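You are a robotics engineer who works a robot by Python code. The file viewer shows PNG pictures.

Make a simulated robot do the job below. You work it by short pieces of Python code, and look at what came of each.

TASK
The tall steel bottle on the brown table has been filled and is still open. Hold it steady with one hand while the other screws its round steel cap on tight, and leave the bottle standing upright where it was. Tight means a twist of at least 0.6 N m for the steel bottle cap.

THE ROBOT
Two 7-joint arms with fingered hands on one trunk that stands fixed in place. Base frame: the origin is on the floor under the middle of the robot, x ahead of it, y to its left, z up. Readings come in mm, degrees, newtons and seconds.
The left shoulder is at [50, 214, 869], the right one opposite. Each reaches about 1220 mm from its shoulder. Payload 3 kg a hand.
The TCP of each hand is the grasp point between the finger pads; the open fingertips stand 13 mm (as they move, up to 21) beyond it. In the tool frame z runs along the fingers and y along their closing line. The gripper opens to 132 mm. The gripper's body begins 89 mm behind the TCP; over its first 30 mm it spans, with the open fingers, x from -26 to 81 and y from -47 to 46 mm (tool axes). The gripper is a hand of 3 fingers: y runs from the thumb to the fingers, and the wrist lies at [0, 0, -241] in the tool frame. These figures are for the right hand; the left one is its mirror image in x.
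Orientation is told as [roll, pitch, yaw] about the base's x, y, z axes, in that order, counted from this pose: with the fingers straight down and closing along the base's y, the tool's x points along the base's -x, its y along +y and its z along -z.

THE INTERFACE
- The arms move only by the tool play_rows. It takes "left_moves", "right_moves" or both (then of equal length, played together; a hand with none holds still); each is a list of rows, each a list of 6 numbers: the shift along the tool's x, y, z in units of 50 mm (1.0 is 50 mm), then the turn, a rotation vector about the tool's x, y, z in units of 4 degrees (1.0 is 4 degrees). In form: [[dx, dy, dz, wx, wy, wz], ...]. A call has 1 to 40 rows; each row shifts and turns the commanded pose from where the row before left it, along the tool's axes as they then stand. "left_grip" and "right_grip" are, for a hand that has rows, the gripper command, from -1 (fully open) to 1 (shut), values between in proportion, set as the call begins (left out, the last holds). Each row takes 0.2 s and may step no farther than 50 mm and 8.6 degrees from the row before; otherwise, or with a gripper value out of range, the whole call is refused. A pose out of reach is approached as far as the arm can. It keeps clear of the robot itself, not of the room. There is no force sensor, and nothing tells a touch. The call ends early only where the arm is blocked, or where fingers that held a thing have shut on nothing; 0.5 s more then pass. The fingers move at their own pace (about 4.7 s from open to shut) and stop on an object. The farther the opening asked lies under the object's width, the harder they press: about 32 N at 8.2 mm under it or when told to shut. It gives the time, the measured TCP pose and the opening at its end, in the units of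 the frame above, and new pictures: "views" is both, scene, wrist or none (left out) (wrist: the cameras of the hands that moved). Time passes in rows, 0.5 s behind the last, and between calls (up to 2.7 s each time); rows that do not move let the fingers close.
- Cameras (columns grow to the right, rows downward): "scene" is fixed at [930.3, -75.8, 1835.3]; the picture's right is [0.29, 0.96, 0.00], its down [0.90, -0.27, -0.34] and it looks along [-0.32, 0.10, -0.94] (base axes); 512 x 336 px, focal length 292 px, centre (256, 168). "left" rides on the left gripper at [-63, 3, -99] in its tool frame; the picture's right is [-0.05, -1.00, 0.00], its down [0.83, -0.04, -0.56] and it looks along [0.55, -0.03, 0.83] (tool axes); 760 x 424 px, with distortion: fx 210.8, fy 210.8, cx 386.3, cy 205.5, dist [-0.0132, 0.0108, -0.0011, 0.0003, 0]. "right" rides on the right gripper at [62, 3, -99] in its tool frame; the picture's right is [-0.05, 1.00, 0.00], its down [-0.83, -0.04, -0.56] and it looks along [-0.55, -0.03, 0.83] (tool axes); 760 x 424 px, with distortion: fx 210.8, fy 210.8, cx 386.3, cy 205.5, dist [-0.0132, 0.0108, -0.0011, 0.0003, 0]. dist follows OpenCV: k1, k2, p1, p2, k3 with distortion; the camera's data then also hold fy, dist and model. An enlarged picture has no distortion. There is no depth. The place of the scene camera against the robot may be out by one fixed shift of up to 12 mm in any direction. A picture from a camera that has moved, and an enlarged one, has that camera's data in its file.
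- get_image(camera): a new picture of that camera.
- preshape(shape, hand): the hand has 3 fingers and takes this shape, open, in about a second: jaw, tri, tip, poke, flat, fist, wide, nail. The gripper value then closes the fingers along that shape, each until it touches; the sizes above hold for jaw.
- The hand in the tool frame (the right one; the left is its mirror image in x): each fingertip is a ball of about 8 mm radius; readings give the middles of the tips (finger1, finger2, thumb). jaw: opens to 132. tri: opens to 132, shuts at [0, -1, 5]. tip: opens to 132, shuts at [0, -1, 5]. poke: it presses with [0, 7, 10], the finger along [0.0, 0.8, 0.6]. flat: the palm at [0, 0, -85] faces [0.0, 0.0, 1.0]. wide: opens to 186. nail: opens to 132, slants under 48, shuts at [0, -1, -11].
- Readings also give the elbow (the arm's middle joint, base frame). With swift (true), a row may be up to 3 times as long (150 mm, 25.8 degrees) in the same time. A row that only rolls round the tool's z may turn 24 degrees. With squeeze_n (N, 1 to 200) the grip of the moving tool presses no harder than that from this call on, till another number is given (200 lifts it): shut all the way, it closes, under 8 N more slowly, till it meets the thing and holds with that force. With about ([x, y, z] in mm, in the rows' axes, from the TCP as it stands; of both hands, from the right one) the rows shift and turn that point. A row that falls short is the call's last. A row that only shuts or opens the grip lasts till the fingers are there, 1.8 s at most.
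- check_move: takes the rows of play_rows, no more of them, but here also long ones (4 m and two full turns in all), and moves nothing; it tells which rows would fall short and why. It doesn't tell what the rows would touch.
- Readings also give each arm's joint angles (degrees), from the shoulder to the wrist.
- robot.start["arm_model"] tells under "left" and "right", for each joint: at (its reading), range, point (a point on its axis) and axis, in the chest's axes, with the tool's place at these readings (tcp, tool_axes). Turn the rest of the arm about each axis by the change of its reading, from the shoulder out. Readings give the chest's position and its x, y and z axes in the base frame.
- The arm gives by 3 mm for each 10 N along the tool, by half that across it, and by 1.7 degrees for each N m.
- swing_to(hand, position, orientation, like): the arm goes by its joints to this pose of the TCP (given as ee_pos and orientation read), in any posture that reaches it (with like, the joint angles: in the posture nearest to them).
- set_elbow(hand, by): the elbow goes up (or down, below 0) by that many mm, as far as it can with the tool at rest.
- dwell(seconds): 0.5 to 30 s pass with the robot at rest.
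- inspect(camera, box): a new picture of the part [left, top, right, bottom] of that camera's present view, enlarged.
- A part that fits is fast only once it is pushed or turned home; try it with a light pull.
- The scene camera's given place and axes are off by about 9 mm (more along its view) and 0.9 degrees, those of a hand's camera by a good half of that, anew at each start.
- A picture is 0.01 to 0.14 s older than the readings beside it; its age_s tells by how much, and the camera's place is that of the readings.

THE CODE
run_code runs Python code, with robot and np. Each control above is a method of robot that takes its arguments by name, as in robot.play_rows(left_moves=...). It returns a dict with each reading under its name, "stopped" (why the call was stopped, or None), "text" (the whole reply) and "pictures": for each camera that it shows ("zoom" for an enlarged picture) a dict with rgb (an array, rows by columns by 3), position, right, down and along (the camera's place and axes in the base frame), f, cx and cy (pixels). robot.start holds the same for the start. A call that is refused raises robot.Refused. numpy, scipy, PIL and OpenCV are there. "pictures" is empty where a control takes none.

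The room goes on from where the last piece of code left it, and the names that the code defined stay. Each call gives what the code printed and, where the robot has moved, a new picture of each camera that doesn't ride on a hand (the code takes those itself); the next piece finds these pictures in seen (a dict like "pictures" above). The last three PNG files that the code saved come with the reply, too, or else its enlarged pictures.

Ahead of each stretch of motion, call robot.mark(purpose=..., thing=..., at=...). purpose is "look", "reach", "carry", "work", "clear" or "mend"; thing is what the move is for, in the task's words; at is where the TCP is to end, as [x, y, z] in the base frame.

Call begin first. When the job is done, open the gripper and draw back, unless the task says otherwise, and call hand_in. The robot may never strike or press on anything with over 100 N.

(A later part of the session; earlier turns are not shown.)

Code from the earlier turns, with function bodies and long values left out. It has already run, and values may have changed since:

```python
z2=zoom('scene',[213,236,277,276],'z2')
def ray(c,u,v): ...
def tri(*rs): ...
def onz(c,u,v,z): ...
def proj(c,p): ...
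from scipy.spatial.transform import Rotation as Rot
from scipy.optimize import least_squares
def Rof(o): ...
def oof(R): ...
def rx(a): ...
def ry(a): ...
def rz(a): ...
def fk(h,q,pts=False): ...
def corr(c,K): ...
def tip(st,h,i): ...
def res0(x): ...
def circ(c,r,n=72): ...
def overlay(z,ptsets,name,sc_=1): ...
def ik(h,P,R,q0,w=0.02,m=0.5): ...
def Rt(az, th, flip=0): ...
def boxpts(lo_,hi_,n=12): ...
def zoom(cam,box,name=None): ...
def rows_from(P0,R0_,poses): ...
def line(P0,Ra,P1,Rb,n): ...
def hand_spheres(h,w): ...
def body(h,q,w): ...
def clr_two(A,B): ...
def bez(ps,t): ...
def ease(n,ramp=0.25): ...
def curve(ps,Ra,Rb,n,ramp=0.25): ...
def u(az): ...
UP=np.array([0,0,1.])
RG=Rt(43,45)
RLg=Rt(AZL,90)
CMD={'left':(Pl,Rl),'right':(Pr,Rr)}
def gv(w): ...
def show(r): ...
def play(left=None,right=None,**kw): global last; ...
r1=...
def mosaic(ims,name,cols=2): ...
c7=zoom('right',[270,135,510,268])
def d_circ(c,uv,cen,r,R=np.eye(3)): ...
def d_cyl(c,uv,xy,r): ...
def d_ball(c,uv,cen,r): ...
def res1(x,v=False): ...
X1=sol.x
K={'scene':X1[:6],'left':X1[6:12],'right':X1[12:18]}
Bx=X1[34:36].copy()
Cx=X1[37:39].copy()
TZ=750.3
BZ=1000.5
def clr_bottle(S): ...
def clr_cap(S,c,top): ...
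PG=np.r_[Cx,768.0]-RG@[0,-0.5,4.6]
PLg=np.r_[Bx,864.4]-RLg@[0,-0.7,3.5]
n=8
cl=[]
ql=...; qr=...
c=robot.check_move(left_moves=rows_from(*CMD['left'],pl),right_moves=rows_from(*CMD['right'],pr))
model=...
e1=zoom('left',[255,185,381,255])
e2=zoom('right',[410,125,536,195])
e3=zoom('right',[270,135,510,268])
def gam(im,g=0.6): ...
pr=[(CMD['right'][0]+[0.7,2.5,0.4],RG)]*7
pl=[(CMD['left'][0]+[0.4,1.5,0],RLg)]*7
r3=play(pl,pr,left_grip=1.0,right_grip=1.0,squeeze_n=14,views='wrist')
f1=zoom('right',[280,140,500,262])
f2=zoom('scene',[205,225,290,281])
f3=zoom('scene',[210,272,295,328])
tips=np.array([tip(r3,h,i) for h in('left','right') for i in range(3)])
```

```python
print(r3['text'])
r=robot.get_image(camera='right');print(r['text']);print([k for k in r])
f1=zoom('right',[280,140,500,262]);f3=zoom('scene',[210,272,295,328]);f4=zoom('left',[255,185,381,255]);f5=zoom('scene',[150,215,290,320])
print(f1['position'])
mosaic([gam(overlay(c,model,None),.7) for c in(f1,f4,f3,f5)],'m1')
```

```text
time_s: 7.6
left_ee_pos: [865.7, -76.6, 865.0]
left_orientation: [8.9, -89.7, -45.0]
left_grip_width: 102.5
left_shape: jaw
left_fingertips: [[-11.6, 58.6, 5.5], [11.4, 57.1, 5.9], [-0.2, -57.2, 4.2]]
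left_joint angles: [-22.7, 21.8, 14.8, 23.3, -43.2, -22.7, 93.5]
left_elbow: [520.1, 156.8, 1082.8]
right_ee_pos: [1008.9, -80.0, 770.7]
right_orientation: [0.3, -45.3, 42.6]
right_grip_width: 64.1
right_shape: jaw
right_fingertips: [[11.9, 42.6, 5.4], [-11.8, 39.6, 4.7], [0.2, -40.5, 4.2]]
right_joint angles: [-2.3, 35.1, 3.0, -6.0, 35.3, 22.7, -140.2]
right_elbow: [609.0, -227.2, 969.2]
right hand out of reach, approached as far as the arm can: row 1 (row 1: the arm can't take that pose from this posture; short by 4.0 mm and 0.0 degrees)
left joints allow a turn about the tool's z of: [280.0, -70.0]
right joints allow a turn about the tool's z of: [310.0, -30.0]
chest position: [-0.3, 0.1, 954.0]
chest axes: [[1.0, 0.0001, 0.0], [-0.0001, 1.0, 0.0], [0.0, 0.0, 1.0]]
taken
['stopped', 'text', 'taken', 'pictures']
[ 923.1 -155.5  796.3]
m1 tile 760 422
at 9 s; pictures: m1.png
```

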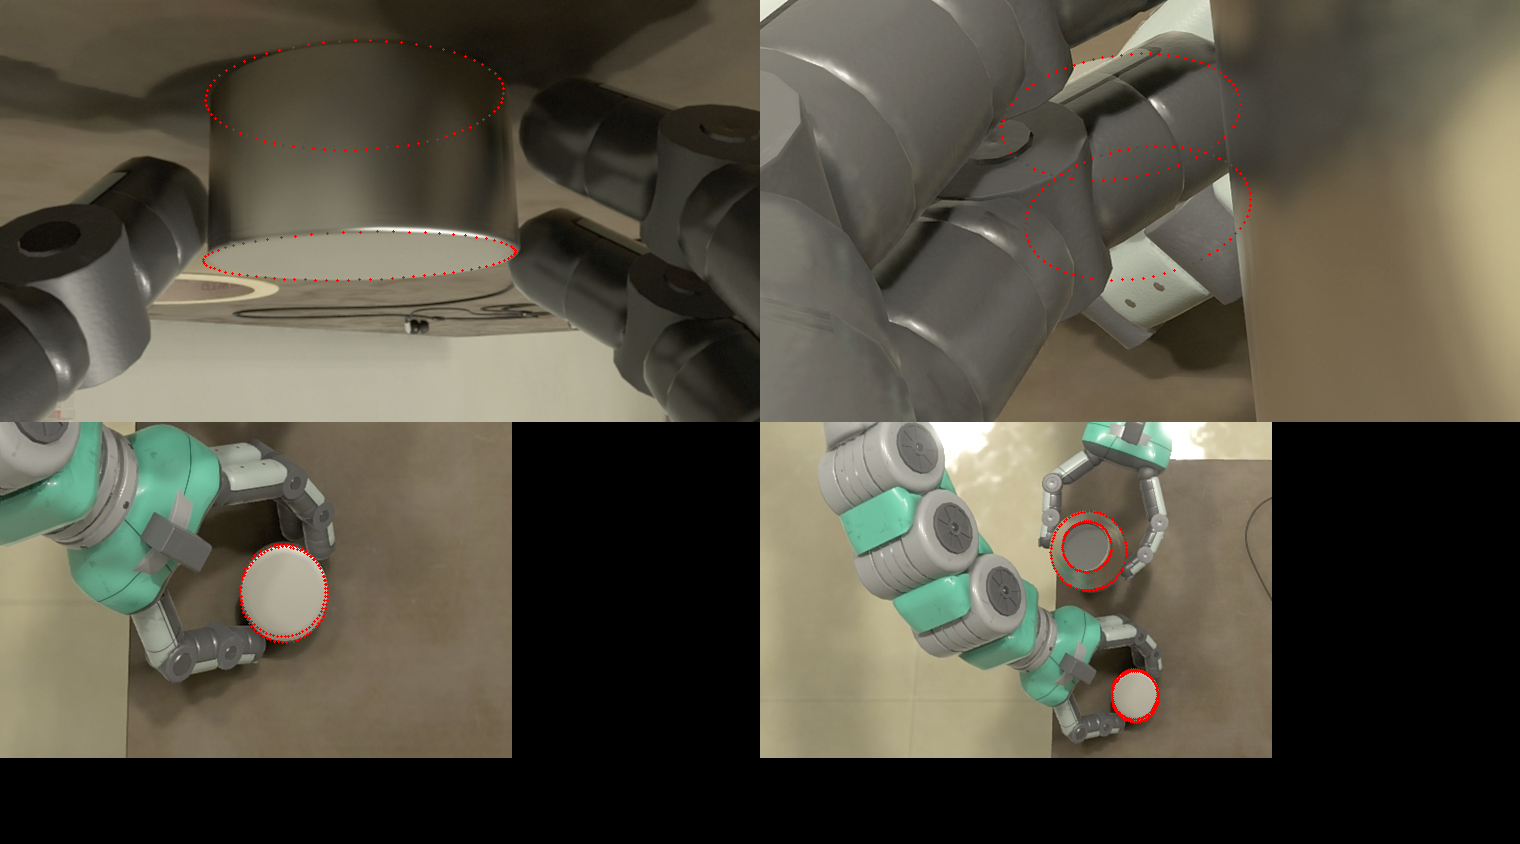

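```python
r4=robot.dwell(seconds=1.0);show(r4);last=r4
f1=zoom('right',[280,140,500,262]);f3=zoom('scene',[210,272,295,328]);f2=zoom('scene',[205,225,290,281])
tips=np.array([tip(r4,h,i) for h in('left','right') for i in range(3)]);print(tips)
mosaic([gam(overlay(c,model+[tips],None),.7) for c in(f1,f2,f3)],'m1')
c=robot.check_move(right_moves=[[0,0,0,0,0,0]]);print(c['text'])
```

```text
left [866.1 -76.3 865. ] [8.8, -89.7, -44.9] dP [-0.1 -0.7  0.6] dR [ 0.21  0.21 -0.1 ] w 62.2 
   q [-22.7, 21.8, 14.8, 23.3, -43.3, -22.7, 93.6] tips [[-12.2, 39.8, 5.5], [12.0, 39.0, 5.0], [-0.5, -40.3, 3.3]]
right [1008.9  -80.2  770.8] [0.3, -45.2, 42.6] dP [-1.6 -5.  -0.9] dR [ 0.29 -0.   -0.19] w 43.7 
   q [-2.5, 35.3, 3.2, -6.3, 35.3, 22.8, -139.8] tips [[12.2, 28.5, 4.9], [-12.0, 29.8, 5.3], [-0.1, -30.0, 3.7]]
t 10.2 stopped None
[[ 894.04  -47.43  877.2 ]
 [ 893.07  -47.69  853.01]
 [ 845.02 -110.81  865.45]
 [ 985.75  -62.74  758.8 ]
 [ 997.62  -50.05  775.69]
 [1031.26 -100.37  768.15]]
m1 tile 760 422
every row is in reach
right fingertips at the last pose, as now bent (base frame): [[985.0, -62.0, 759.0], [997.0, -50.0, 776.0], [1031.0, -100.0, 768.0]]
at 10 s; pictures: scene, m1.png
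```

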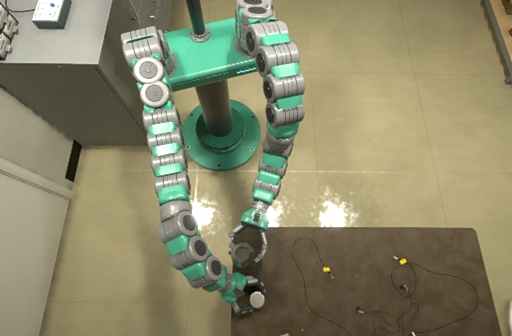

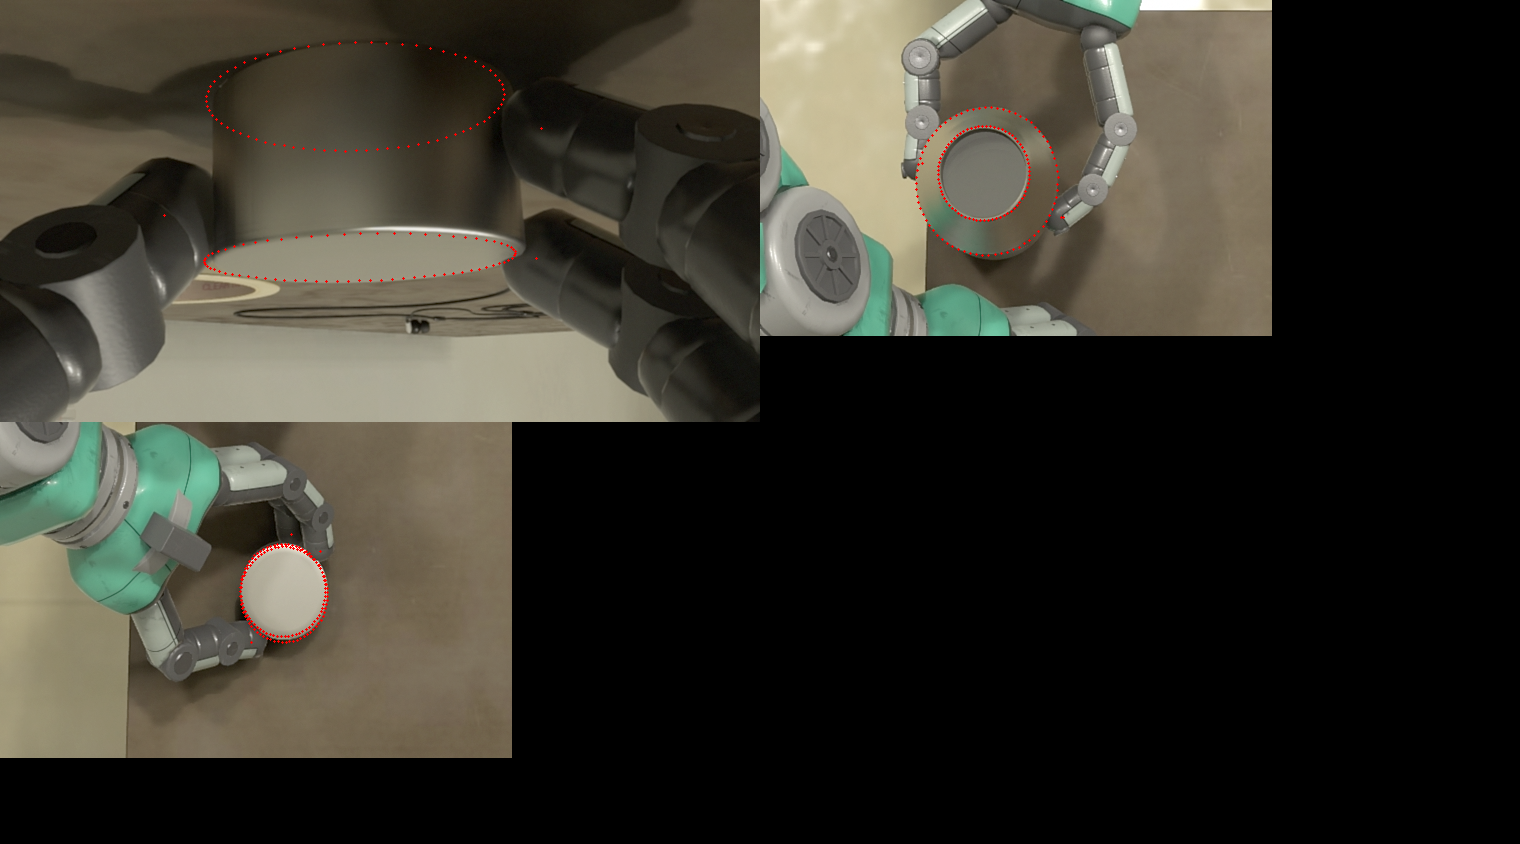

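```python
P4=np.array(r4['right_ee_pos']);R4=Rof(r4['right_orientation']);CMD['right']=(P4,R4)
def fitcap(x):
    c=corr(f1,K);R=Rot.from_rotvec([x[3],x[4],0]).as_matrix()
    return np.r_[d_circ(c,[(208,259),(525,249),(350,281),(400,229),(260,238),(470,270)],x[:3],24.2,R),d_circ(c,[(370,41)],x[:3]-R[:,2]*25.6,24.2,R),x[3:]*100]
so=least_squares(fitcap,np.r_[Cx,776,0,0]);print(so.x,so.fun)
capT=R4.T@(so.x[:3]-P4);print('cap top in tool',capT)
AZ0=64
def pose_cap(top,az,th=45):
    R=Rt(az,th);return (np.array(top,float)-R@capT,R)
Ph,Rh=pose_cap([*Bx,BZ+25.6+12],AZ0)
carry=curve([P4,P4+[-12,-8,70],[950,-135,1000],Ph+[25,-15,35],Ph],R4,Rh,16,.3)
q=[-2,31,2,0,36,20,-145];B=body('left',r4['left_joint angles'],64)
for p,r_ in carry:
    q,e=ik('right',p,r_,q);A=body('right',q,45);cs=np.array([[*(p+r_@capT-13*UP),27]])
    print(p.round(0),q.round(0),round(e,1),round(clr_bottle(A)),round(clr_bottle(cs)),round(clr_two(A,B)))
stroke=[pose_cap([*Bx,BZ+8],az) for az in np.linspace(AZ0,-50,16)]
c=robot.check_move(right_moves=rows_from(P4,R4,carry+stroke));print(c['text'])
```

```text
[1011.01  -75.72  776.12    0.01   -0.01] [ 1.17  1.57  0.61  0.14  1.26 -0.77 -1.91  0.51 -0.58]
cap top in tool [-7.01  1.88 -0.49]
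[1008.  -81.  774.] [  -0.   33.    2.   -3.   36.   21. -144.] 0.0 14 80 40
[1007.  -82.  783.] [  -0.   32.    2.   -2.   36.   21. -145.] 0.0 15 79 41
[1003.  -84.  798.] [   0.   32.    2.   -1.   37.   21. -147.] 0.0 15 75 43
[998. -88. 818.] [   1.   31.    2.   -1.   37.   21. -148.] 0.0 16 70 40
[991. -93. 844.] [   2.   30.    2.   -0.   38.   22. -150.] 0.0 16 63 39
[983. -97. 872.] [   2.   29.    1.    0.   38.   23. -152.] 0.0 15 55 38
[ 973. -102.  900.] [   3.   28.    1.    1.   39.   24. -153.] 0.0 11 46 41
[ 963. -105.  927.] [   4.   27.    1.    1.   39.   25. -154.] 0.0 6 36 47
[ 951. -107.  954.] [   5.   26.    1.    1.   40.   26. -154.] 0.0 7 26 61
[ 938. -108.  980.] [   5.   25.    1.    1.   40.   27. -155.] 0.0 6 22 81
[ 923. -107. 1006.] [   6.   24.    1.    2.   41.   27. -156.] 0.0 -3 12 104
[ 906. -103. 1027.] [   6.   22.    1.    3.   41.   27. -158.] 0.0 5 3 120
[ 890.  -97. 1039.] [   6.   21.    1.    5.   41.   27. -161.] 0.0 17 7 114
[ 876.  -90. 1040.] [   6.   20.    1.    6.   42.   26. -163.] 0.0 17 7 105
[ 870.  -86. 1035.] [   6.   20.    1.    7.   42.   26. -165.] 0.0 13 2 96
[ 868.  -85. 1033.] [   5.   19.    1.    8.   42.   26. -166.] 0.0 12 0 93
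every row is in reach
right fingertips at the last pose, as now bent (base frame): [[883.0, -54.0, 991.0], [895.0, -66.0, 1008.0], [843.0, -98.0, 1001.0]]
at 10 s; pictures: scene
```

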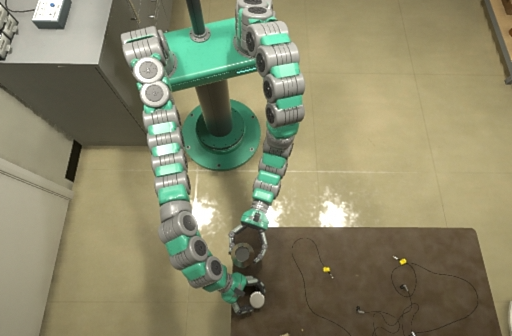

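```python
Ph,Rh=pose_cap([*Bx,BZ+25.6+13],AZ0)
carry=curve([P4,P4+[-18,-16,70],[940,-185,940],[905,-175,1090],Ph+[4,-15,22],Ph],R4,Rh,18,.3)
q=[-2,31,2,0,36,20,-145];cl=[]
for p,r_ in carry:
    q,e=ik('right',p,r_,q);A=body('right',q,45);cs=np.c_[circ(p+r_@capT-25.6*UP,24.2,24),np.zeros(24)]
    cl.append([clr_bottle(A),clr_bottle(cs),clr_two(A,B)]);print(p.round(0),q.round(0),round(e,1),np.round(cl[-1]))
c=robot.check_move(right_moves=rows_from(P4,R4,carry+stroke));print(c['text'])
if 'every row is in reach' in c['text'] and np.min(cl)>11:
    robot.mark(purpose='carry',thing='steel cap',at=[float(v) for v in Ph-25*UP])
    r5=play(None,carry,views='wrist');print(r5['text'])
    g1=zoom('right',[250,70,520,290],'g1');g2=zoom('scene',[198,225,283,281],'g2')
```

```text
[1008.  -81.  773.] [  -0.   33.    2.   -2.   36.   20. -145.] 0.0 [14. 83. 40.]
[1006.  -83.  781.] [  -0.   32.    2.   -2.   37.   20. -146.] 0.0 [15. 81. 42.]
[1002.  -87.  793.] [  -0.   31.    2.   -1.   38.   20. -148.] 0.0 [16. 77. 42.]
[997. -94. 810.] [   1.   30.    2.    1.   38.   20. -151.] 0.0 [18. 72. 43.]
[ 989. -104.  831.] [   1.   29.    2.    2.   39.   21. -153.] 0.0 [21. 65. 44.]
[ 980. -115.  856.] [   2.   28.    2.    2.   40.   21. -155.] 0.0 [21. 58. 46.]
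[ 970. -125.  882.] [   3.   27.    2.    3.   40.   22. -157.] 0.0 [22. 52. 52.]
[ 960. -134.  908.] [   4.   26.    2.    3.   40.   23. -158.] 0.0 [20. 46. 59.]
[ 949. -141.  934.] [   5.   25.    2.    3.   40.   24. -159.] 0.0 [23. 41. 71.]
[ 938. -146.  960.] [   6.   24.    2.    3.   40.   25. -159.] 0.0 [24. 35. 85.]
[ 926. -148.  987.] [   7.   24.    2.    3.   40.   27. -160.] 0.0 [ 25.  35. 101.]
[ 913. -146. 1013.] [   7.   23.    2.    3.   41.   27. -160.] 0.0 [ 21.  31. 121.]
[ 898. -136. 1036.] [   7.   22.    2.    4.   41.   28. -160.] 0.0 [ 22.  23. 139.]
[ 885. -120. 1047.] [   6.   21.    2.    5.   41.   27. -162.] 0.0 [ 26.  29. 130.]
[ 875. -103. 1047.] [   5.   20.    2.    6.   41.   27. -163.] 0.0 [ 24.  29. 116.]
[ 870.  -92. 1041.] [   5.   20.    2.    7.   41.   26. -165.] 0.0 [ 19.  23. 104.]
[ 868.  -86. 1036.] [   4.   19.    2.    8.   41.   26. -165.] 0.0 [15. 18. 97.]
[ 868.  -85. 1034.] [   4.   19.    2.    8.   41.   26. -166.] 0.0 [13. 16. 94.]
every row is in reach
right fingertips at the last pose, as now bent (base frame): [[883.0, -54.0, 991.0], [895.0, -66.0, 1008.0], [843.0, -98.0, 1001.0]]
left [866.1 -76.3 865. ] [7.5, -89.6, -43.7] dP [-0.1 -0.7  0.6] dR [ 0.28  0.29 -0.2 ] w 62.1 
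   q [-22.7, 21.8, 14.7, 23.3, -43.2, -22.7, 93.6] tips [[-11.0, 39.1, 5.4], [12.0, 39.0, 5.0], [-0.5, -40.3, 3.3]]
right [ 867.6  -83.4 1033.4] [-0.3, -44.4, 64.6] dP [-0.2  1.3 -0.4] dR [-0.63  0.07  0.39] w 43.1 
   q [5.6, 33.6, 2.5, -15.8, 50.2, 38.8, -131.0] tips [[11.5, 27.4, 5.0], [-12.0, 29.8, 5.3], [-0.1, -30.0, 3.7]]
t 14.3 stopped None
time_s: 14.3
left_ee_pos: [866.1, -76.3, 865.0]
left_orientation: [7.5, -89.6, -43.7]
left_grip_width: 62.1
left_shape: jaw
left_fingertips: [[-11.0, 39.1, 5.4], [12.0, 39.0, 5.0], [-0.5, -40.3, 3.3]]
left_joint angles: [-22.7, 21.8, 14.7, 23.3, -43.2, -22.7, 93.6]
left_elbow: [521.6, 158.1, 1083.8]
right_ee_pos: [867.6, -83.4, 1033.4]
right_orientation: [-0.3, -44.4, 64.6]
right_grip_width: 43.1
right_shape: jaw
right_fingertips: [[11.5, 27.4, 5.0], [-12.0, 29.8, 5.3], [-0.1, -30.0, 3.7]]
right_joint angles: [5.6, 33.6, 2.5, -15.8, 50.2, 38.8, -131.0]
right_elbow: [585.5, -296.4, 1082.2]
right joints allow a turn about the tool's z of: [330.0, -40.0]
chest position: [-0.3, 0.1, 954.0]
chest axes: [[1.0, 0.0, 0.0], [0.0, 1.0, 0.0], [0.0, 0.0, 1.0]]
at 14 s; pictures: scene, right.png, g1.png, g2.png
```

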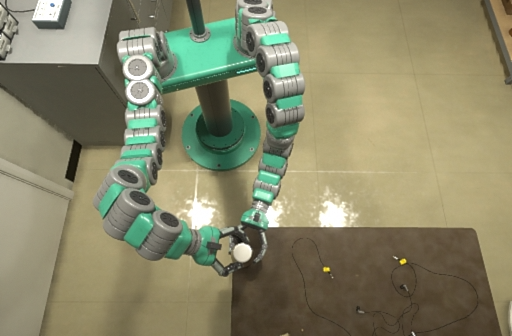

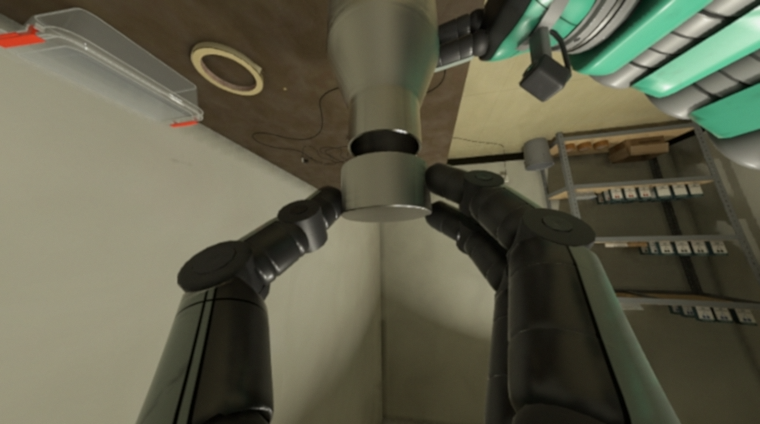

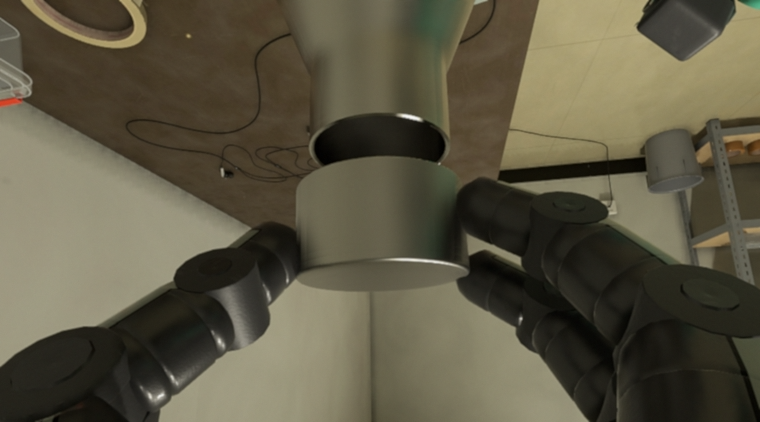

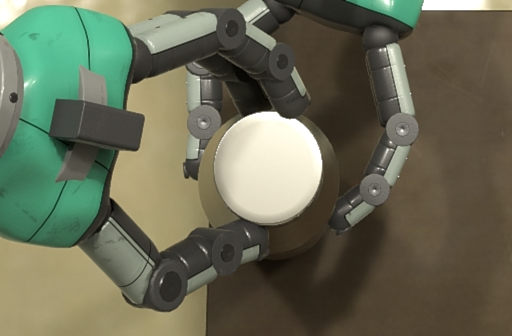

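```python
g3=zoom('right',[310,112,460,195]);g4=zoom('right',[310,145,460,228]);g5=zoom('scene',[210,232,274,274])
P5=np.array(r5['right_ee_pos']);R5=Rof(r5['right_orientation']);top=P5+R5@capT
model=[circ([*Bx,940],35),circ([*Bx,BZ],21),circ(top,24.2),circ(top-25.6*UP,24.2)]
mosaic([gam(overlay(c,model,None),.7) for c in(g3,g4,g5)],'m1')
c=robot.check_move(right_moves=rows_from(*CMD['right'],stroke));print(c['text'])
def jac(h,q):
    p0,r0=fk(h,q);J=[]
    for i in range(7):
        d=np.zeros(7);d[i]=1e-3;p,r=fk(h,q+d);J.append(np.r_[p-p0,300*Rot.from_matrix(r@r0.T).as_rotvec()]/1e-3)
    return np.array(J).T
q=np.array(r5['right_joint angles']);pp,rr=fk('right',q);prev=np.array([0,0,1,0,0,0,0.])
for k in range(120):
    nv=np.linalg.svd(jac('right',q))[2][-1];nv*=np.sign(nv@prev);prev=nv;q=q+2*nv
    p,r=fk('right',q);q=q+np.linalg.pinv(jac('right',q))@np.r_[pp-p,300*Rot.from_matrix(rr@r.T).as_rotvec()]
    if k%6==0:print(q.round(0),fk('right',q,True)[2][8].round(0))
```

```text
m1 tile 760 422
every row is in reach
right fingertips at the last pose, as now bent (base frame): [[882.0, -54.0, 991.0], [895.0, -66.0, 1008.0], [843.0, -98.0, 1001.0]]
[   4.   34.    4.  -16.   51.   39. -131.] [ 586. -292. 1083.]
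[  -4.   33.   10.  -15.   55.   39. -133.] [ 581. -284. 1087.]
[ -13.   33.   17.  -14.   57.   39. -138.] [ 573. -271. 1097.]
[ -21.   31.   22.  -12.   54.   38. -144.] [ 563. -252. 1114.]
[ -27.   30.   24.   -9.   48.   38. -151.] [ 553. -234. 1136.]
[ -31.   27.   25.   -6.   40.   36. -157.] [ 543. -223. 1164.]
[ -30.   24.   24.   -2.   31.   34. -162.] [ 535. -223. 1200.]
[ -23.   21.   19.    3.   27.   30. -165.] [ 530. -238. 1234.]
[ -14.   20.   14.    5.   30.   28. -166.] [ 529. -251. 1253.]
[  -5.   20.    8.    7.   35.   27. -166.] [ 530. -260. 1263.]
[   4.   19.    2.    7.   41.   26. -166.] [ 530. -266. 1267.]
[  12.   20.   -4.    7.   46.   26. -164.] [ 530. -272. 1265.]
[  21.   20.  -10.    6.   51.   26. -161.] [ 530. -280. 1257.]
[  30.   21.  -15.    4.   54.   26. -156.] [ 530. -292. 1240.]
[  36.   23.  -19.    0.   51.   27. -149.] [ 534. -309. 1212.]
[  39.   26.  -21.   -4.   45.   29. -141.] [ 543. -320. 1175.]
[  35.   30.  -19.   -9.   39.   33. -135.] [ 558. -319. 1134.]
[  27.   32.  -14.  -13.   38.   36. -132.] [ 573. -307. 1103.]
[  18.   33.   -8.  -15.   42.   38. -131.] [ 582. -300. 1089.]
[  10.   34.   -1.  -16.   47.   39. -131.] [ 586. -295. 1083.]
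at 14 s; pictures: scene, m1.png
```

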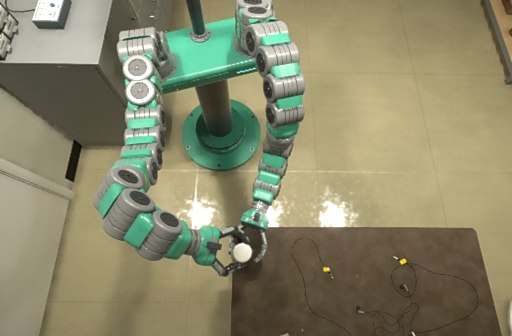

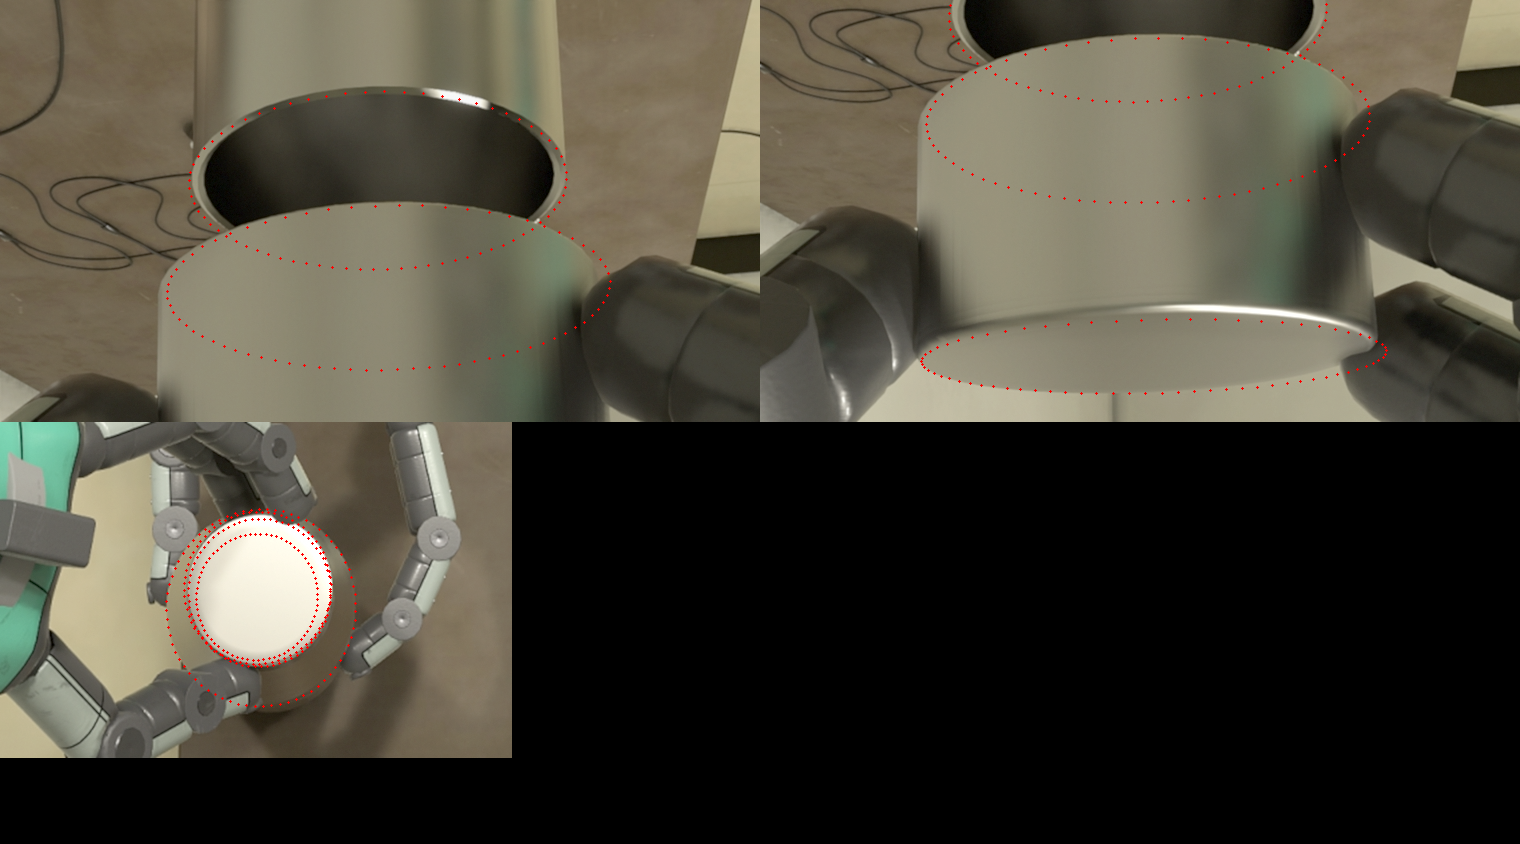

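```python
robot.mark(purpose='carry',thing='steel cap',at=[float(v) for v in Ph-25*UP])
r6=robot.set_elbow(hand='right',by=180);print(r6['text']);show(r6);last=r6
g3=zoom('right',[310,112,460,195]);g4=zoom('right',[310,145,460,228]);g5=zoom('scene',[210,232,274,274])
P6=np.array(r6['right_ee_pos']);R6=Rof(r6['right_orientation']);top=P6+R6@capT
mosaic([gam(c['rgb'],.7) for c in(g3,g4,g5)],'m1')
```

```text
time_s: 17.9
left_ee_pos: [865.9, -76.6, 864.9]
left_orientation: [9.4, -89.7, -45.5]
left_grip_width: 62.2
left_shape: jaw
left_fingertips: [[-11.0, 39.1, 5.4], [12.0, 39.0, 5.0], [-0.5, -40.3, 3.3]]
left_joint angles: [-22.7, 21.8, 14.7, 23.3, -43.2, -22.7, 93.6]
left_elbow: [521.9, 155.4, 1077.5]
right_ee_pos: [867.6, -83.4, 1033.7]
right_orientation: [-0.2, -44.6, 64.5]
right_grip_width: 43.1
right_shape: jaw
right_fingertips: [[11.5, 27.4, 5.0], [-12.0, 29.8, 5.3], [-0.1, -30.0, 3.7]]
right_joint angles: [20.6, 20.0, -9.3, 6.3, 51.1, 25.8, -161.6]
right_elbow: [528.5, -279.9, 1258.2]
chest position: [-0.3, 0.1, 954.0]
chest axes: [[1.0, 0.0, 0.0], [0.0, 1.0, 0.0], [0.0, 0.0, 1.0]]
left [865.9 -76.6 864.9] [9.4, -89.7, -45.5] dP [-0.3 -1.   0.5] dR [ 0.21  0.21 -0.1 ] w 62.2 
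   q [-22.7, 21.8, 14.7, 23.3, -43.2, -22.7, 93.6] tips [[-11.0, 39.1, 5.4], [12.0, 39.0, 5.0], [-0.5, -40.3, 3.3]]
right [ 867.6  -83.4 1033.7] [-0.2, -44.6, 64.5] dP [-0.2  1.3 -0.1] dR [-0.42  0.05  0.36] w 43.1 
   q [20.6, 20.0, -9.3, 6.3, 51.1, 25.8, -161.6] tips [[11.5, 27.4, 5.0], [-12.0, 29.8, 5.3], [-0.1, -30.0, 3.7]]
t 17.9 stopped None
m1 tile 760 422
at 18 s; pictures: scene, m1.png
```

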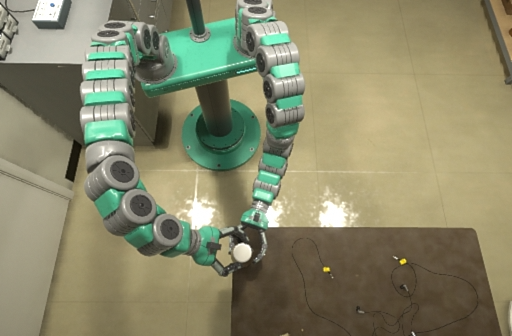

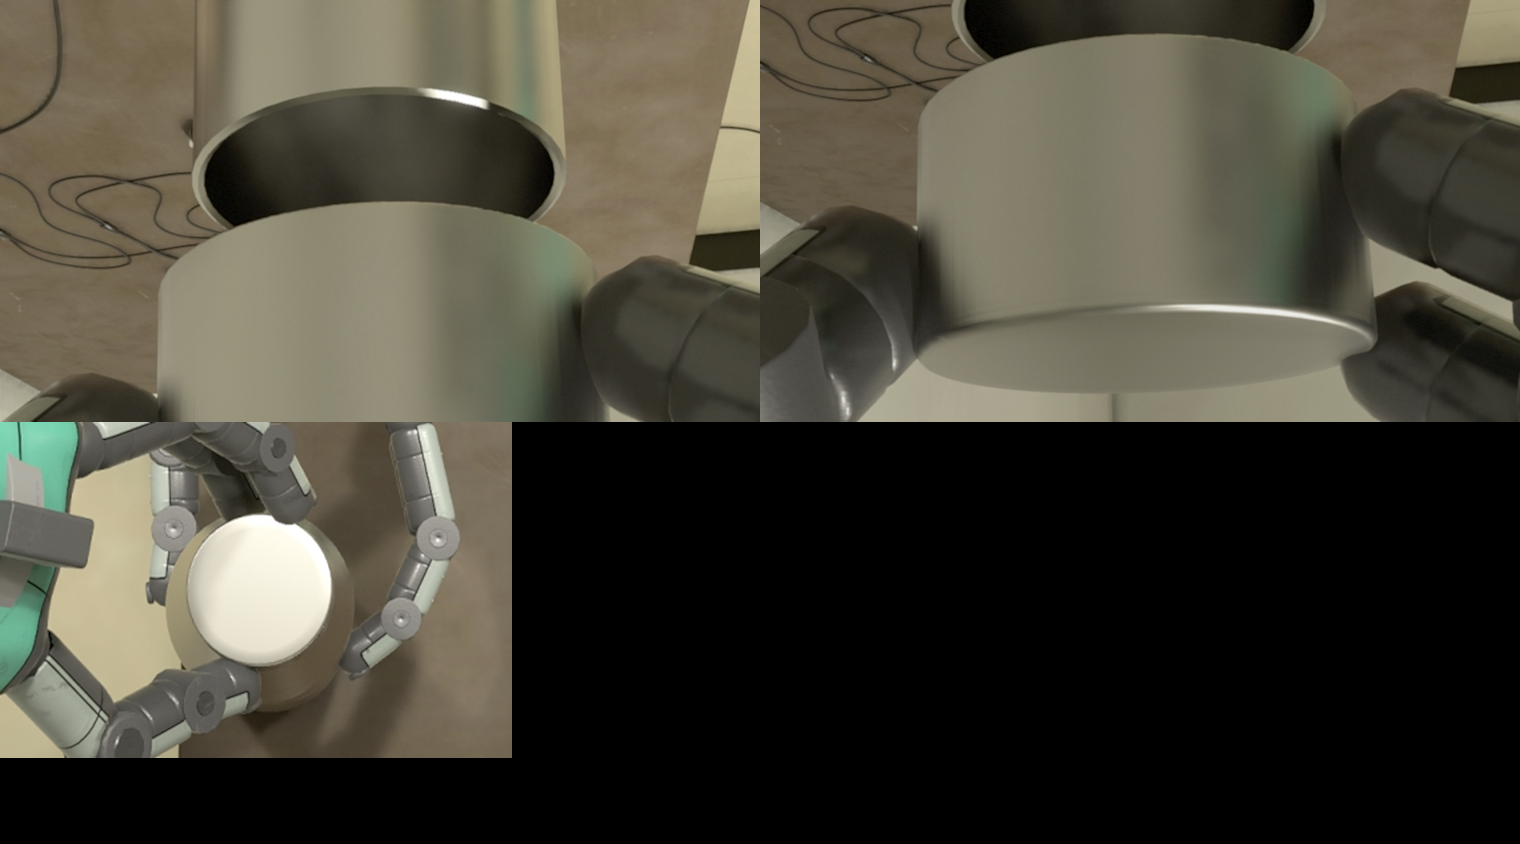

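```python
def d_cyl2(c,uv,p,a,r):
    out=[]
    for w in uv:
        o,d=ray(c,*w);nn=np.cross(d,a);nn/=np.linalg.norm(nn);out.append(abs((p-o)@nn)-r)
    return np.array(out)
def f(x,v=False):
    M=x[:3];rm=x[3];T=x[4:7];R=Rot.from_rotvec(np.radians([x[7],x[8],0])).as_matrix();rc_=x[9];hc=x[10];ds=np.r_[x[11:13],0]
    A,Bc,S=corr(g3,K),corr(g4,K),corr(g5,K)
    r=[d_circ(A,[(192,178),(566,174),(380,86),(538,222)],M,rm)/1.2,d_cyl(A,[(196,2),(192.5,165),(556,2),(565,160)],M[:2],rm)/.15,
       d_circ(Bc,[(400,33.5)],T-R[:,2]*hc,rc_,R)/1.2,d_circ(A,[(228,229),(530,220)],T-R[:,2]*hc,rc_,R)/1.5,
       d_cyl2(Bc,[(157.5,200),(158,135),(612,280)],T,R[:,2],rc_)/.15,
       d_circ(Bc,[(157,350),(616,336),(365,391),(420,309)],T-R[:,2]*.4,rc_-.2,R)/2,
       d_circ(S,[(186.5,168),(331.5,166),(260,91.5),(258,244)],T+ds,rc_-.2,R)/1,
       d_circ(S,[(166,185),(355,187)],np.r_[M[:2],940]+ds,34.86)/1,
       (M[:2]+ds[:2]-X1[34:36])/.6,[(rc_-24.2)/.25,(hc-25.7)/.4],ds[:2]/1.2,
       d_circ(corr(z2,K),[(174,151),(293,151),(233,88),(233,215)],X1[34:37],rm)/1.5]
    if v:
        for a in r:print(np.round(a,1))
    return np.concatenate(r)
so=least_squares(f,np.r_[Bx,BZ,21,top,0,0,24.2,25.7,0,0]);x=so.x;f(x,True)
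cov=np.linalg.inv(so.jac.T@so.jac)
print(x,np.sqrt(np.diag(cov)),sep='\n');print('cap-mouth',x[4:7]-x[:3]);print('capT',R6.T@(x[4:7]-P6),capT)
```

```text
[ 0.2 -0.4  0.9  1.4]
[-0.7 -0.  -0.  -0.7]
[0.2]
[-0.3  0.1]
[-0.3  0.  -0.7]
[ 0.9  1.   0.3 -0.7]
[-0.5 -0.4  0.7  0.3]
[0.4 0.2]
[-0.6  0.1]
[ 0.4 -0. ]
[0.  0.1]
[-1.1  0.2  0.   1.2]
[ 867.78  -79.83 1000.46   20.8   868.74  -78.17 1038.63    0.5    -0.86   24.29   25.7     0.      0.12]
[0.29 0.55 0.33 0.12 0.28 0.51 0.19 0.35 0.34 0.11 0.18 0.34 0.53]
cap-mouth [ 0.95  1.66 38.18]
capT [-7.18  1.23  0.14] [-7.01  1.88 -0.49]
at 18 s; pictures: none, as the robot has not moved
```

```python
M=x[:3].copy();capT=R6.T@(x[4:7]-P6);CMD['right']=(P6,R6)
Rset=Rot.from_rotvec(np.radians([-0.4,0.7,0])).as_matrix()@R6
def cpose(h,turn=0,xy=None):
    R=rz(-np.radians(turn))@Rset;return (np.r_[M[:2] if xy is None else xy,M[2]+h]-R@capT,R)
robot.mark(purpose='carry',thing='steel cap',at=[float(v) for v in cpose(8)[0]])
r7=play(None,[cpose(h) for h in(35,31,27,24,21,18,15)],views='wrist')
h1=zoom('right',[290,110,480,228],'h1')
```

```text
left [865.9 -76.6 865. ] [7.7, -89.7, -43.7] dP [-0.3 -1.   0.6] dR [ 0.21  0.22 -0.  ] w 62.2 
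   q [-22.7, 21.8, 14.7, 23.3, -43.2, -22.7, 93.6] tips [[-11.0, 39.1, 5.4], [12.0, 39.0, 5.0], [-0.5, -40.3, 3.3]]
right [ 866.1  -84.8 1010.6] [0.2, -44.1, 64.0] dP [-0.5  0.3  0. ] dR [ 0.07 -0.23 -0.22] w 43.1 
   q [21.2, 20.0, -9.9, 7.0, 51.6, 25.1, -163.5] tips [[11.5, 27.4, 5.0], [-12.0, 29.8, 5.3], [-0.1, -30.0, 3.7]]
t 19.8 stopped None
at 20 s; pictures: scene, right.png, h1.png
```

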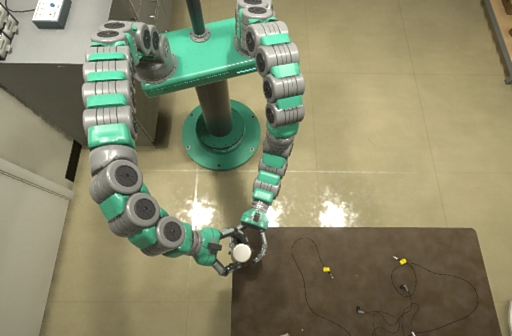

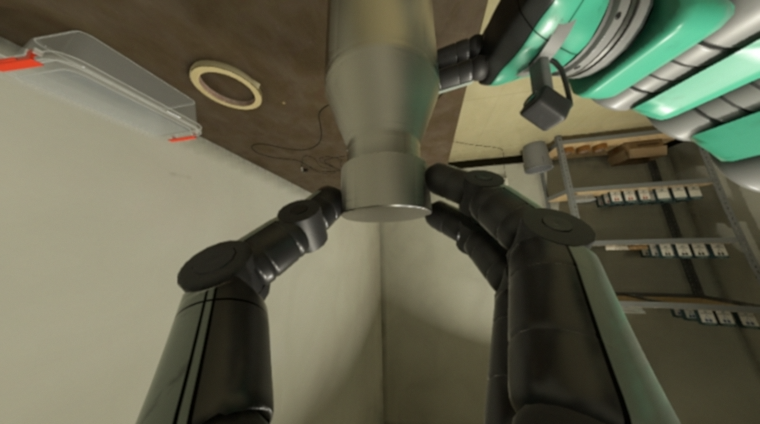

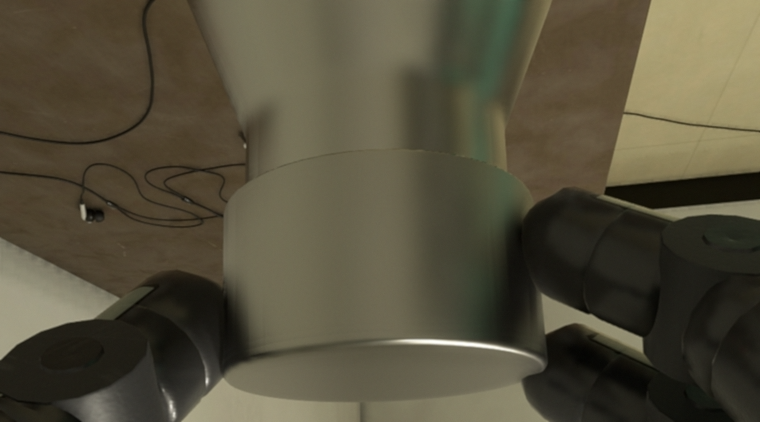

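```python
hc=15
for k in range(3):
    r8=play(None,[cpose(hc-2.25),cpose(hc-4.5)]);hc-=4.5
    if r8['right_ee_pos'][2]-CMD['right'][0][2]>0.8 or r8['stopped']:break
print(hc)
h2=zoom('right',[290,110,480,228],'h2')
```

```text
left [865.9 -76.6 864.9] [8.1, -89.6, -44.2] dP [-0.3 -1.   0.5] dR [ 0.28  0.29 -0.1 ] w 62.2 
   q [-22.7, 21.8, 14.7, 23.3, -43.2, -22.7, 93.6] tips [[-11.0, 39.1, 5.4], [12.0, 39.0, 5.0], [-0.5, -40.3, 3.3]]
right [ 867.6  -83.5 1007.5] [0.2, -44.1, 64.2] dP [1.  1.6 1.4] dR [ 0.07 -0.23 -0.02] w 42.3 
   q [21.3, 20.1, -10.0, 7.1, 51.7, 25.0, -163.9] tips [[11.5, 27.4, 5.0], [-11.4, 29.0, 5.2], [-0.1, -30.0, 3.7]]
t 20.5 stopped None
10.5
at 21 s; pictures: scene, h2.png
```

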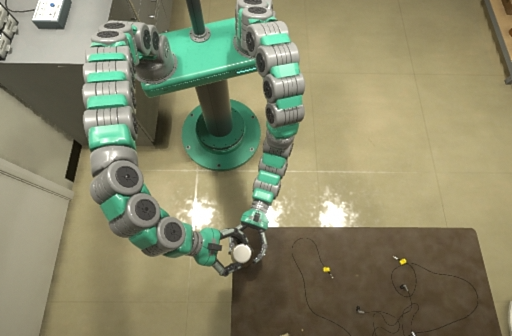

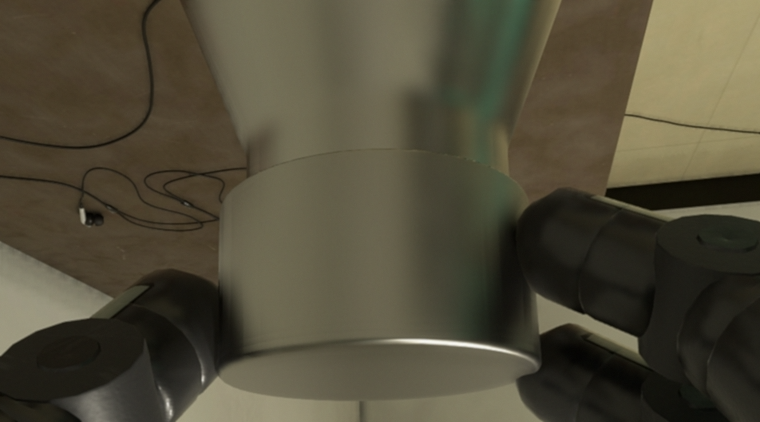

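```python
AX=M[:2]+[0.6,0.8]
st=[cpose(10.5-0.6*t,112*t,AX) for t in ease(17,.18)]
c=robot.check_move(right_moves=rows_from(*CMD['right'],st));print(c['text'])
q=r8['right_joint angles'];B=body('left',r8['left_joint angles'],64);cl=[]
for p,r_ in st:
    q,e=ik('right',p,r_,q);cl.append(clr_two(body('right',q,45),B))
print(np.round(cl),q)
if 'every row is in reach' in c['text'] and min(cl)>20:
    robot.mark(purpose='work',thing='steel cap: screw it clockwise onto the bottle',at=[float(v) for v in st[-1][0]])
    r9=play(None,st,views='wrist');print([l for l in r9['text'].split('\n') if 'reach' in l or 'block' in l])
    h3=zoom('right',[290,110,480,228],'h3');h4=zoom('scene',[198,225,283,281],'h4')
```

```text
every row is in reach
right fingertips at the last pose, as now bent (base frame): [[882.0, -53.0, 993.0], [894.0, -65.0, 1010.0], [844.0, -98.0, 1002.0]]
[74. 73. 72. 71. 71. 71. 72. 73. 75. 77. 80. 77. 74. 72. 73. 74. 74.] [ -0.12  20.89 -16.59   4.65 -28.45  28.54 -10.85]
left [865.7 -76.6 865.2] [29.3, -89.7, -65.4] dP [-0.5 -1.   0.8] dR [ 0.27  0.13 -0.1 ] w 62.2 
   q [-22.6, 21.8, 14.7, 23.3, -43.3, -22.7, 93.5] tips [[-11.0, 39.1, 5.4], [12.0, 39.0, 5.0], [-0.5, -40.3, 3.3]]
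right [ 864.2  -76.8 1003.4] [0.5, -44.1, -48.2] dP [ 0.3 -0.9 -2.1] dR [-0.09 -0.14 -0.21] w 41.8 
   q [10.7, 23.3, -23.3, 0.0, -29.2, 32.1, -12.4] tips [[12.0, 27.5, 4.8], [-11.4, 29.0, 5.2], [-1.2, -30.6, 4.0]]
t 24.4 stopped None
[]
at 24 s; pictures: scene, right.png, h3.png, h4.png
```

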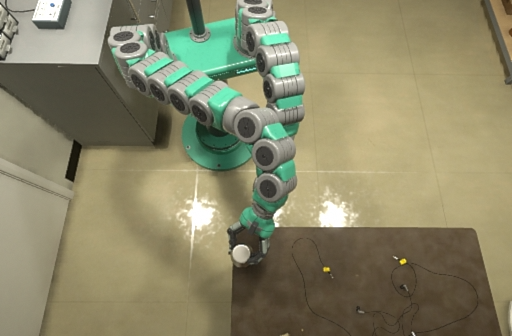

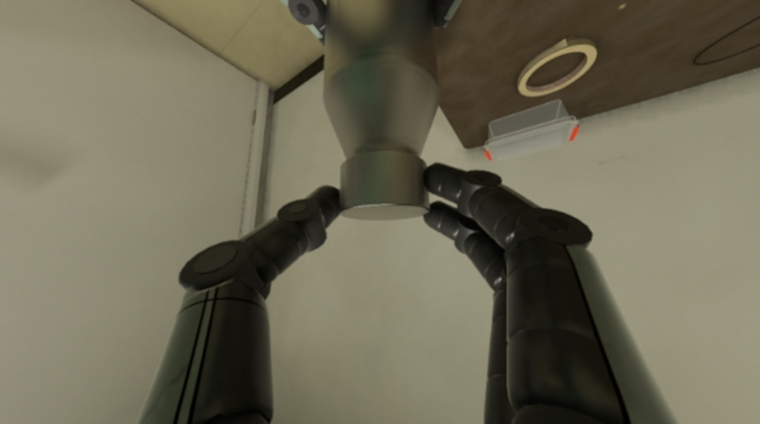

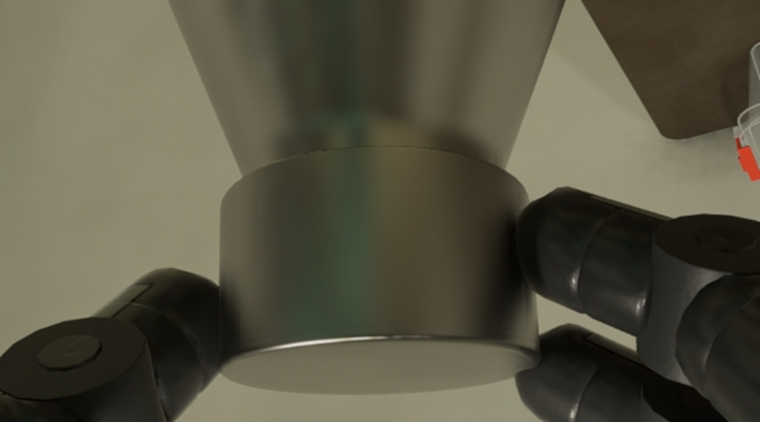

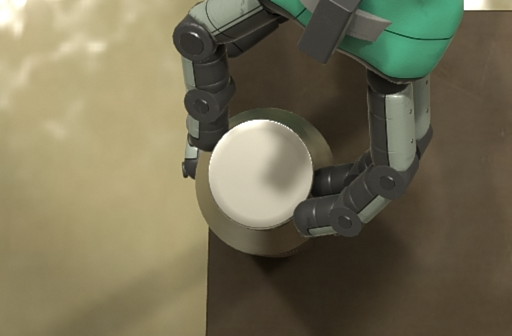

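```python
P9=np.array(r9['right_ee_pos']);R9=Rof(r9['right_orientation']);top=P9+R9@capT;print(top)
def fcap(c,topo,bot,x0):
    c=corr(c,K)
    so=least_squares(lambda x:np.r_[d_circ(c,topo,x-[0,0,.4],24.1),d_circ(c,bot,x-[0,0,25.7],24.29)],x0);return so.x,so.fun
print('h1',fcap(h1,[(222,374),(548,364),(378,402),(410,343)],[(392,149)],top))
print('h2',fcap(h2,[(217,373),(541,364),(372,401),(405,342)],[(388,149)],top))
T9,e=fcap(h3,[(219,368),(540,359),(372,395),(405,338)],[(388,146)],top);print('h3',T9,e)
i1=zoom('right',[220,0,550,230]);i2=zoom('left',[200,0,600,222]);i3=zoom('left',[250,220,520,370]);i4=zoom('scene',[210,232,274,274])
model=[circ([*Bx,940],34.86),circ([*Bx,TZ+3],34.86),circ([*Bx,976],20.8),circ(T9,24.2),circ(T9-25.7*UP,24.2)]
mosaic([gam(overlay(c,model,None),.7) for c in(i1,i2,i3,i4)],'m1')
```

```text
[ 868.61  -79.89 1008.3 ]
h1 (array([ 866.27,  -81.62, 1015.86]), array([ 0.53,  0.55,  1.29,  1.18, -0.87]))
h2 (array([ 867.88,  -80.36, 1012.36]), array([ 0.22,  0.22,  1.08,  1.  , -0.49]))
h3 [ 869.31  -79.21 1009.  ] [ 0.54  0.52 -1.15 -0.83 -0.38]
m1 tile 760 422
at 24 s; pictures: m1.png
```

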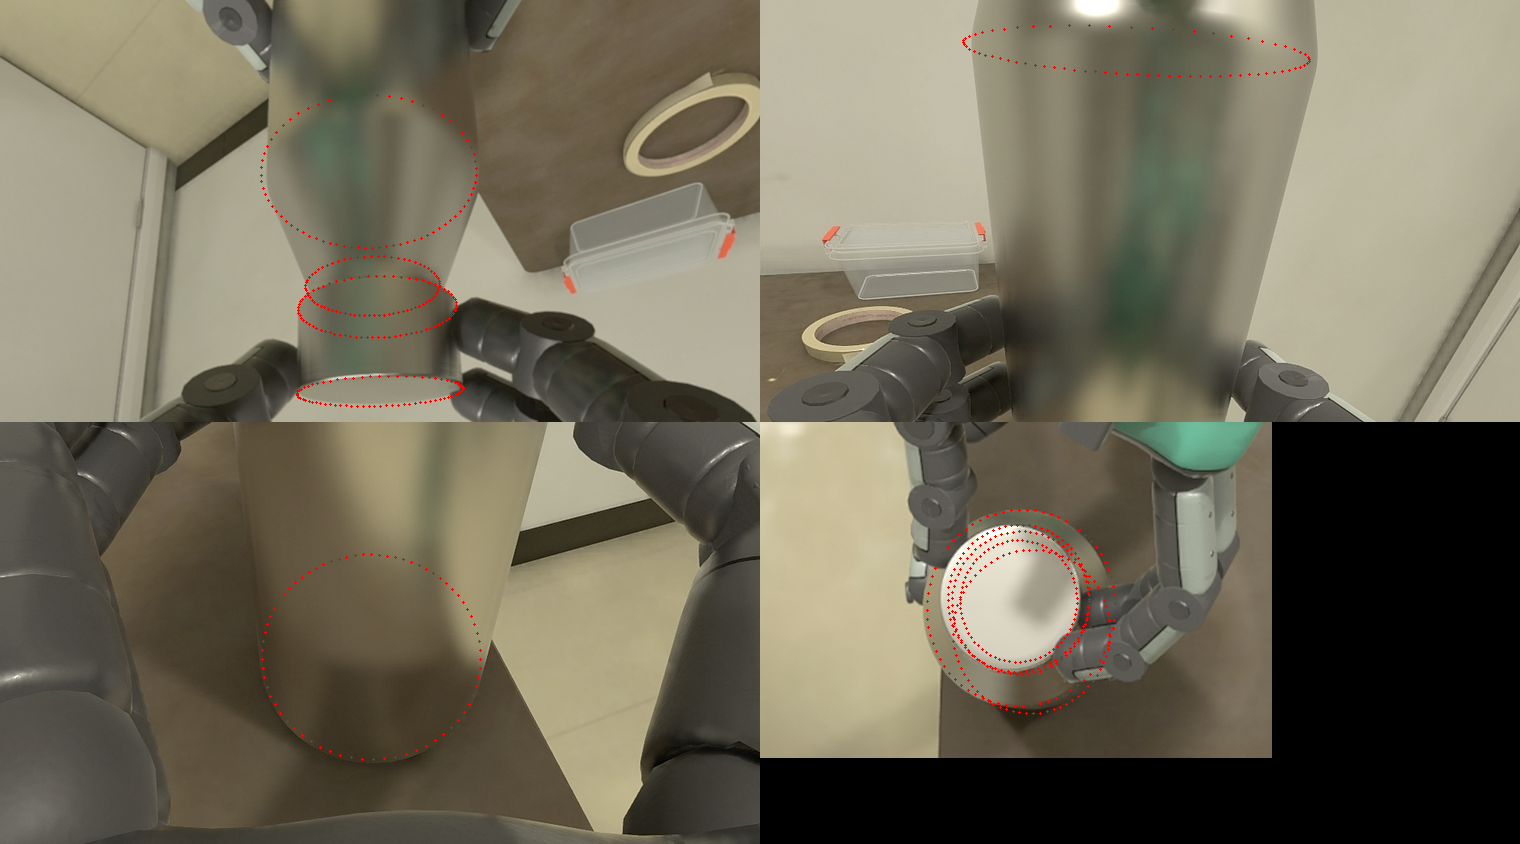

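```python
robot.mark(purpose='work',thing='steel cap: open the fingers and swing back for the next turn',at=[float(v) for v in cpose(1)[0]])
r10=play([CMD['left']],[CMD['right']],left_grip=1.0,right_grip=gv(68),squeeze_n=200)
j1=zoom('right',[290,110,480,228]);j2=zoom('right',[220,0,550,230]);j3=zoom('left',[200,0,600,222]);j4=zoom('scene',[210,232,274,274])
mosaic([gam(j1['rgb'],.7)]+[gam(overlay(c,model[:3],None),.7) for c in(j2,j3,j4)],'m1')
```

```text
left [865.5 -76.1 865. ] [0.0, -89.6, -36.0] dP [-0.7 -0.5  0.6] dR [0.24 0.32 0.  ] w 60.5 
   q [-22.6, 21.7, 14.7, 23.4, -43.3, -22.7, 93.6] tips [[-11.0, 39.1, 5.4], [12.0, 39.0, 5.0], [-0.1, -39.3, 3.3]]
right [ 863.3  -75.5 1003.3] [0.5, -44.1, -48.2] dP [-0.6  0.4 -2.2] dR [-0.09 -0.14 -0.21] w 67.5 
   q [10.6, 23.3, -23.3, 0.0, -29.3, 32.1, -12.4] tips [[11.6, 41.8, 5.0], [-12.0, 42.6, 4.8], [-0.1, -42.8, 5.5]]
t 25.7 stopped None
m1 tile 760 422
at 26 s; pictures: scene, m1.png
```

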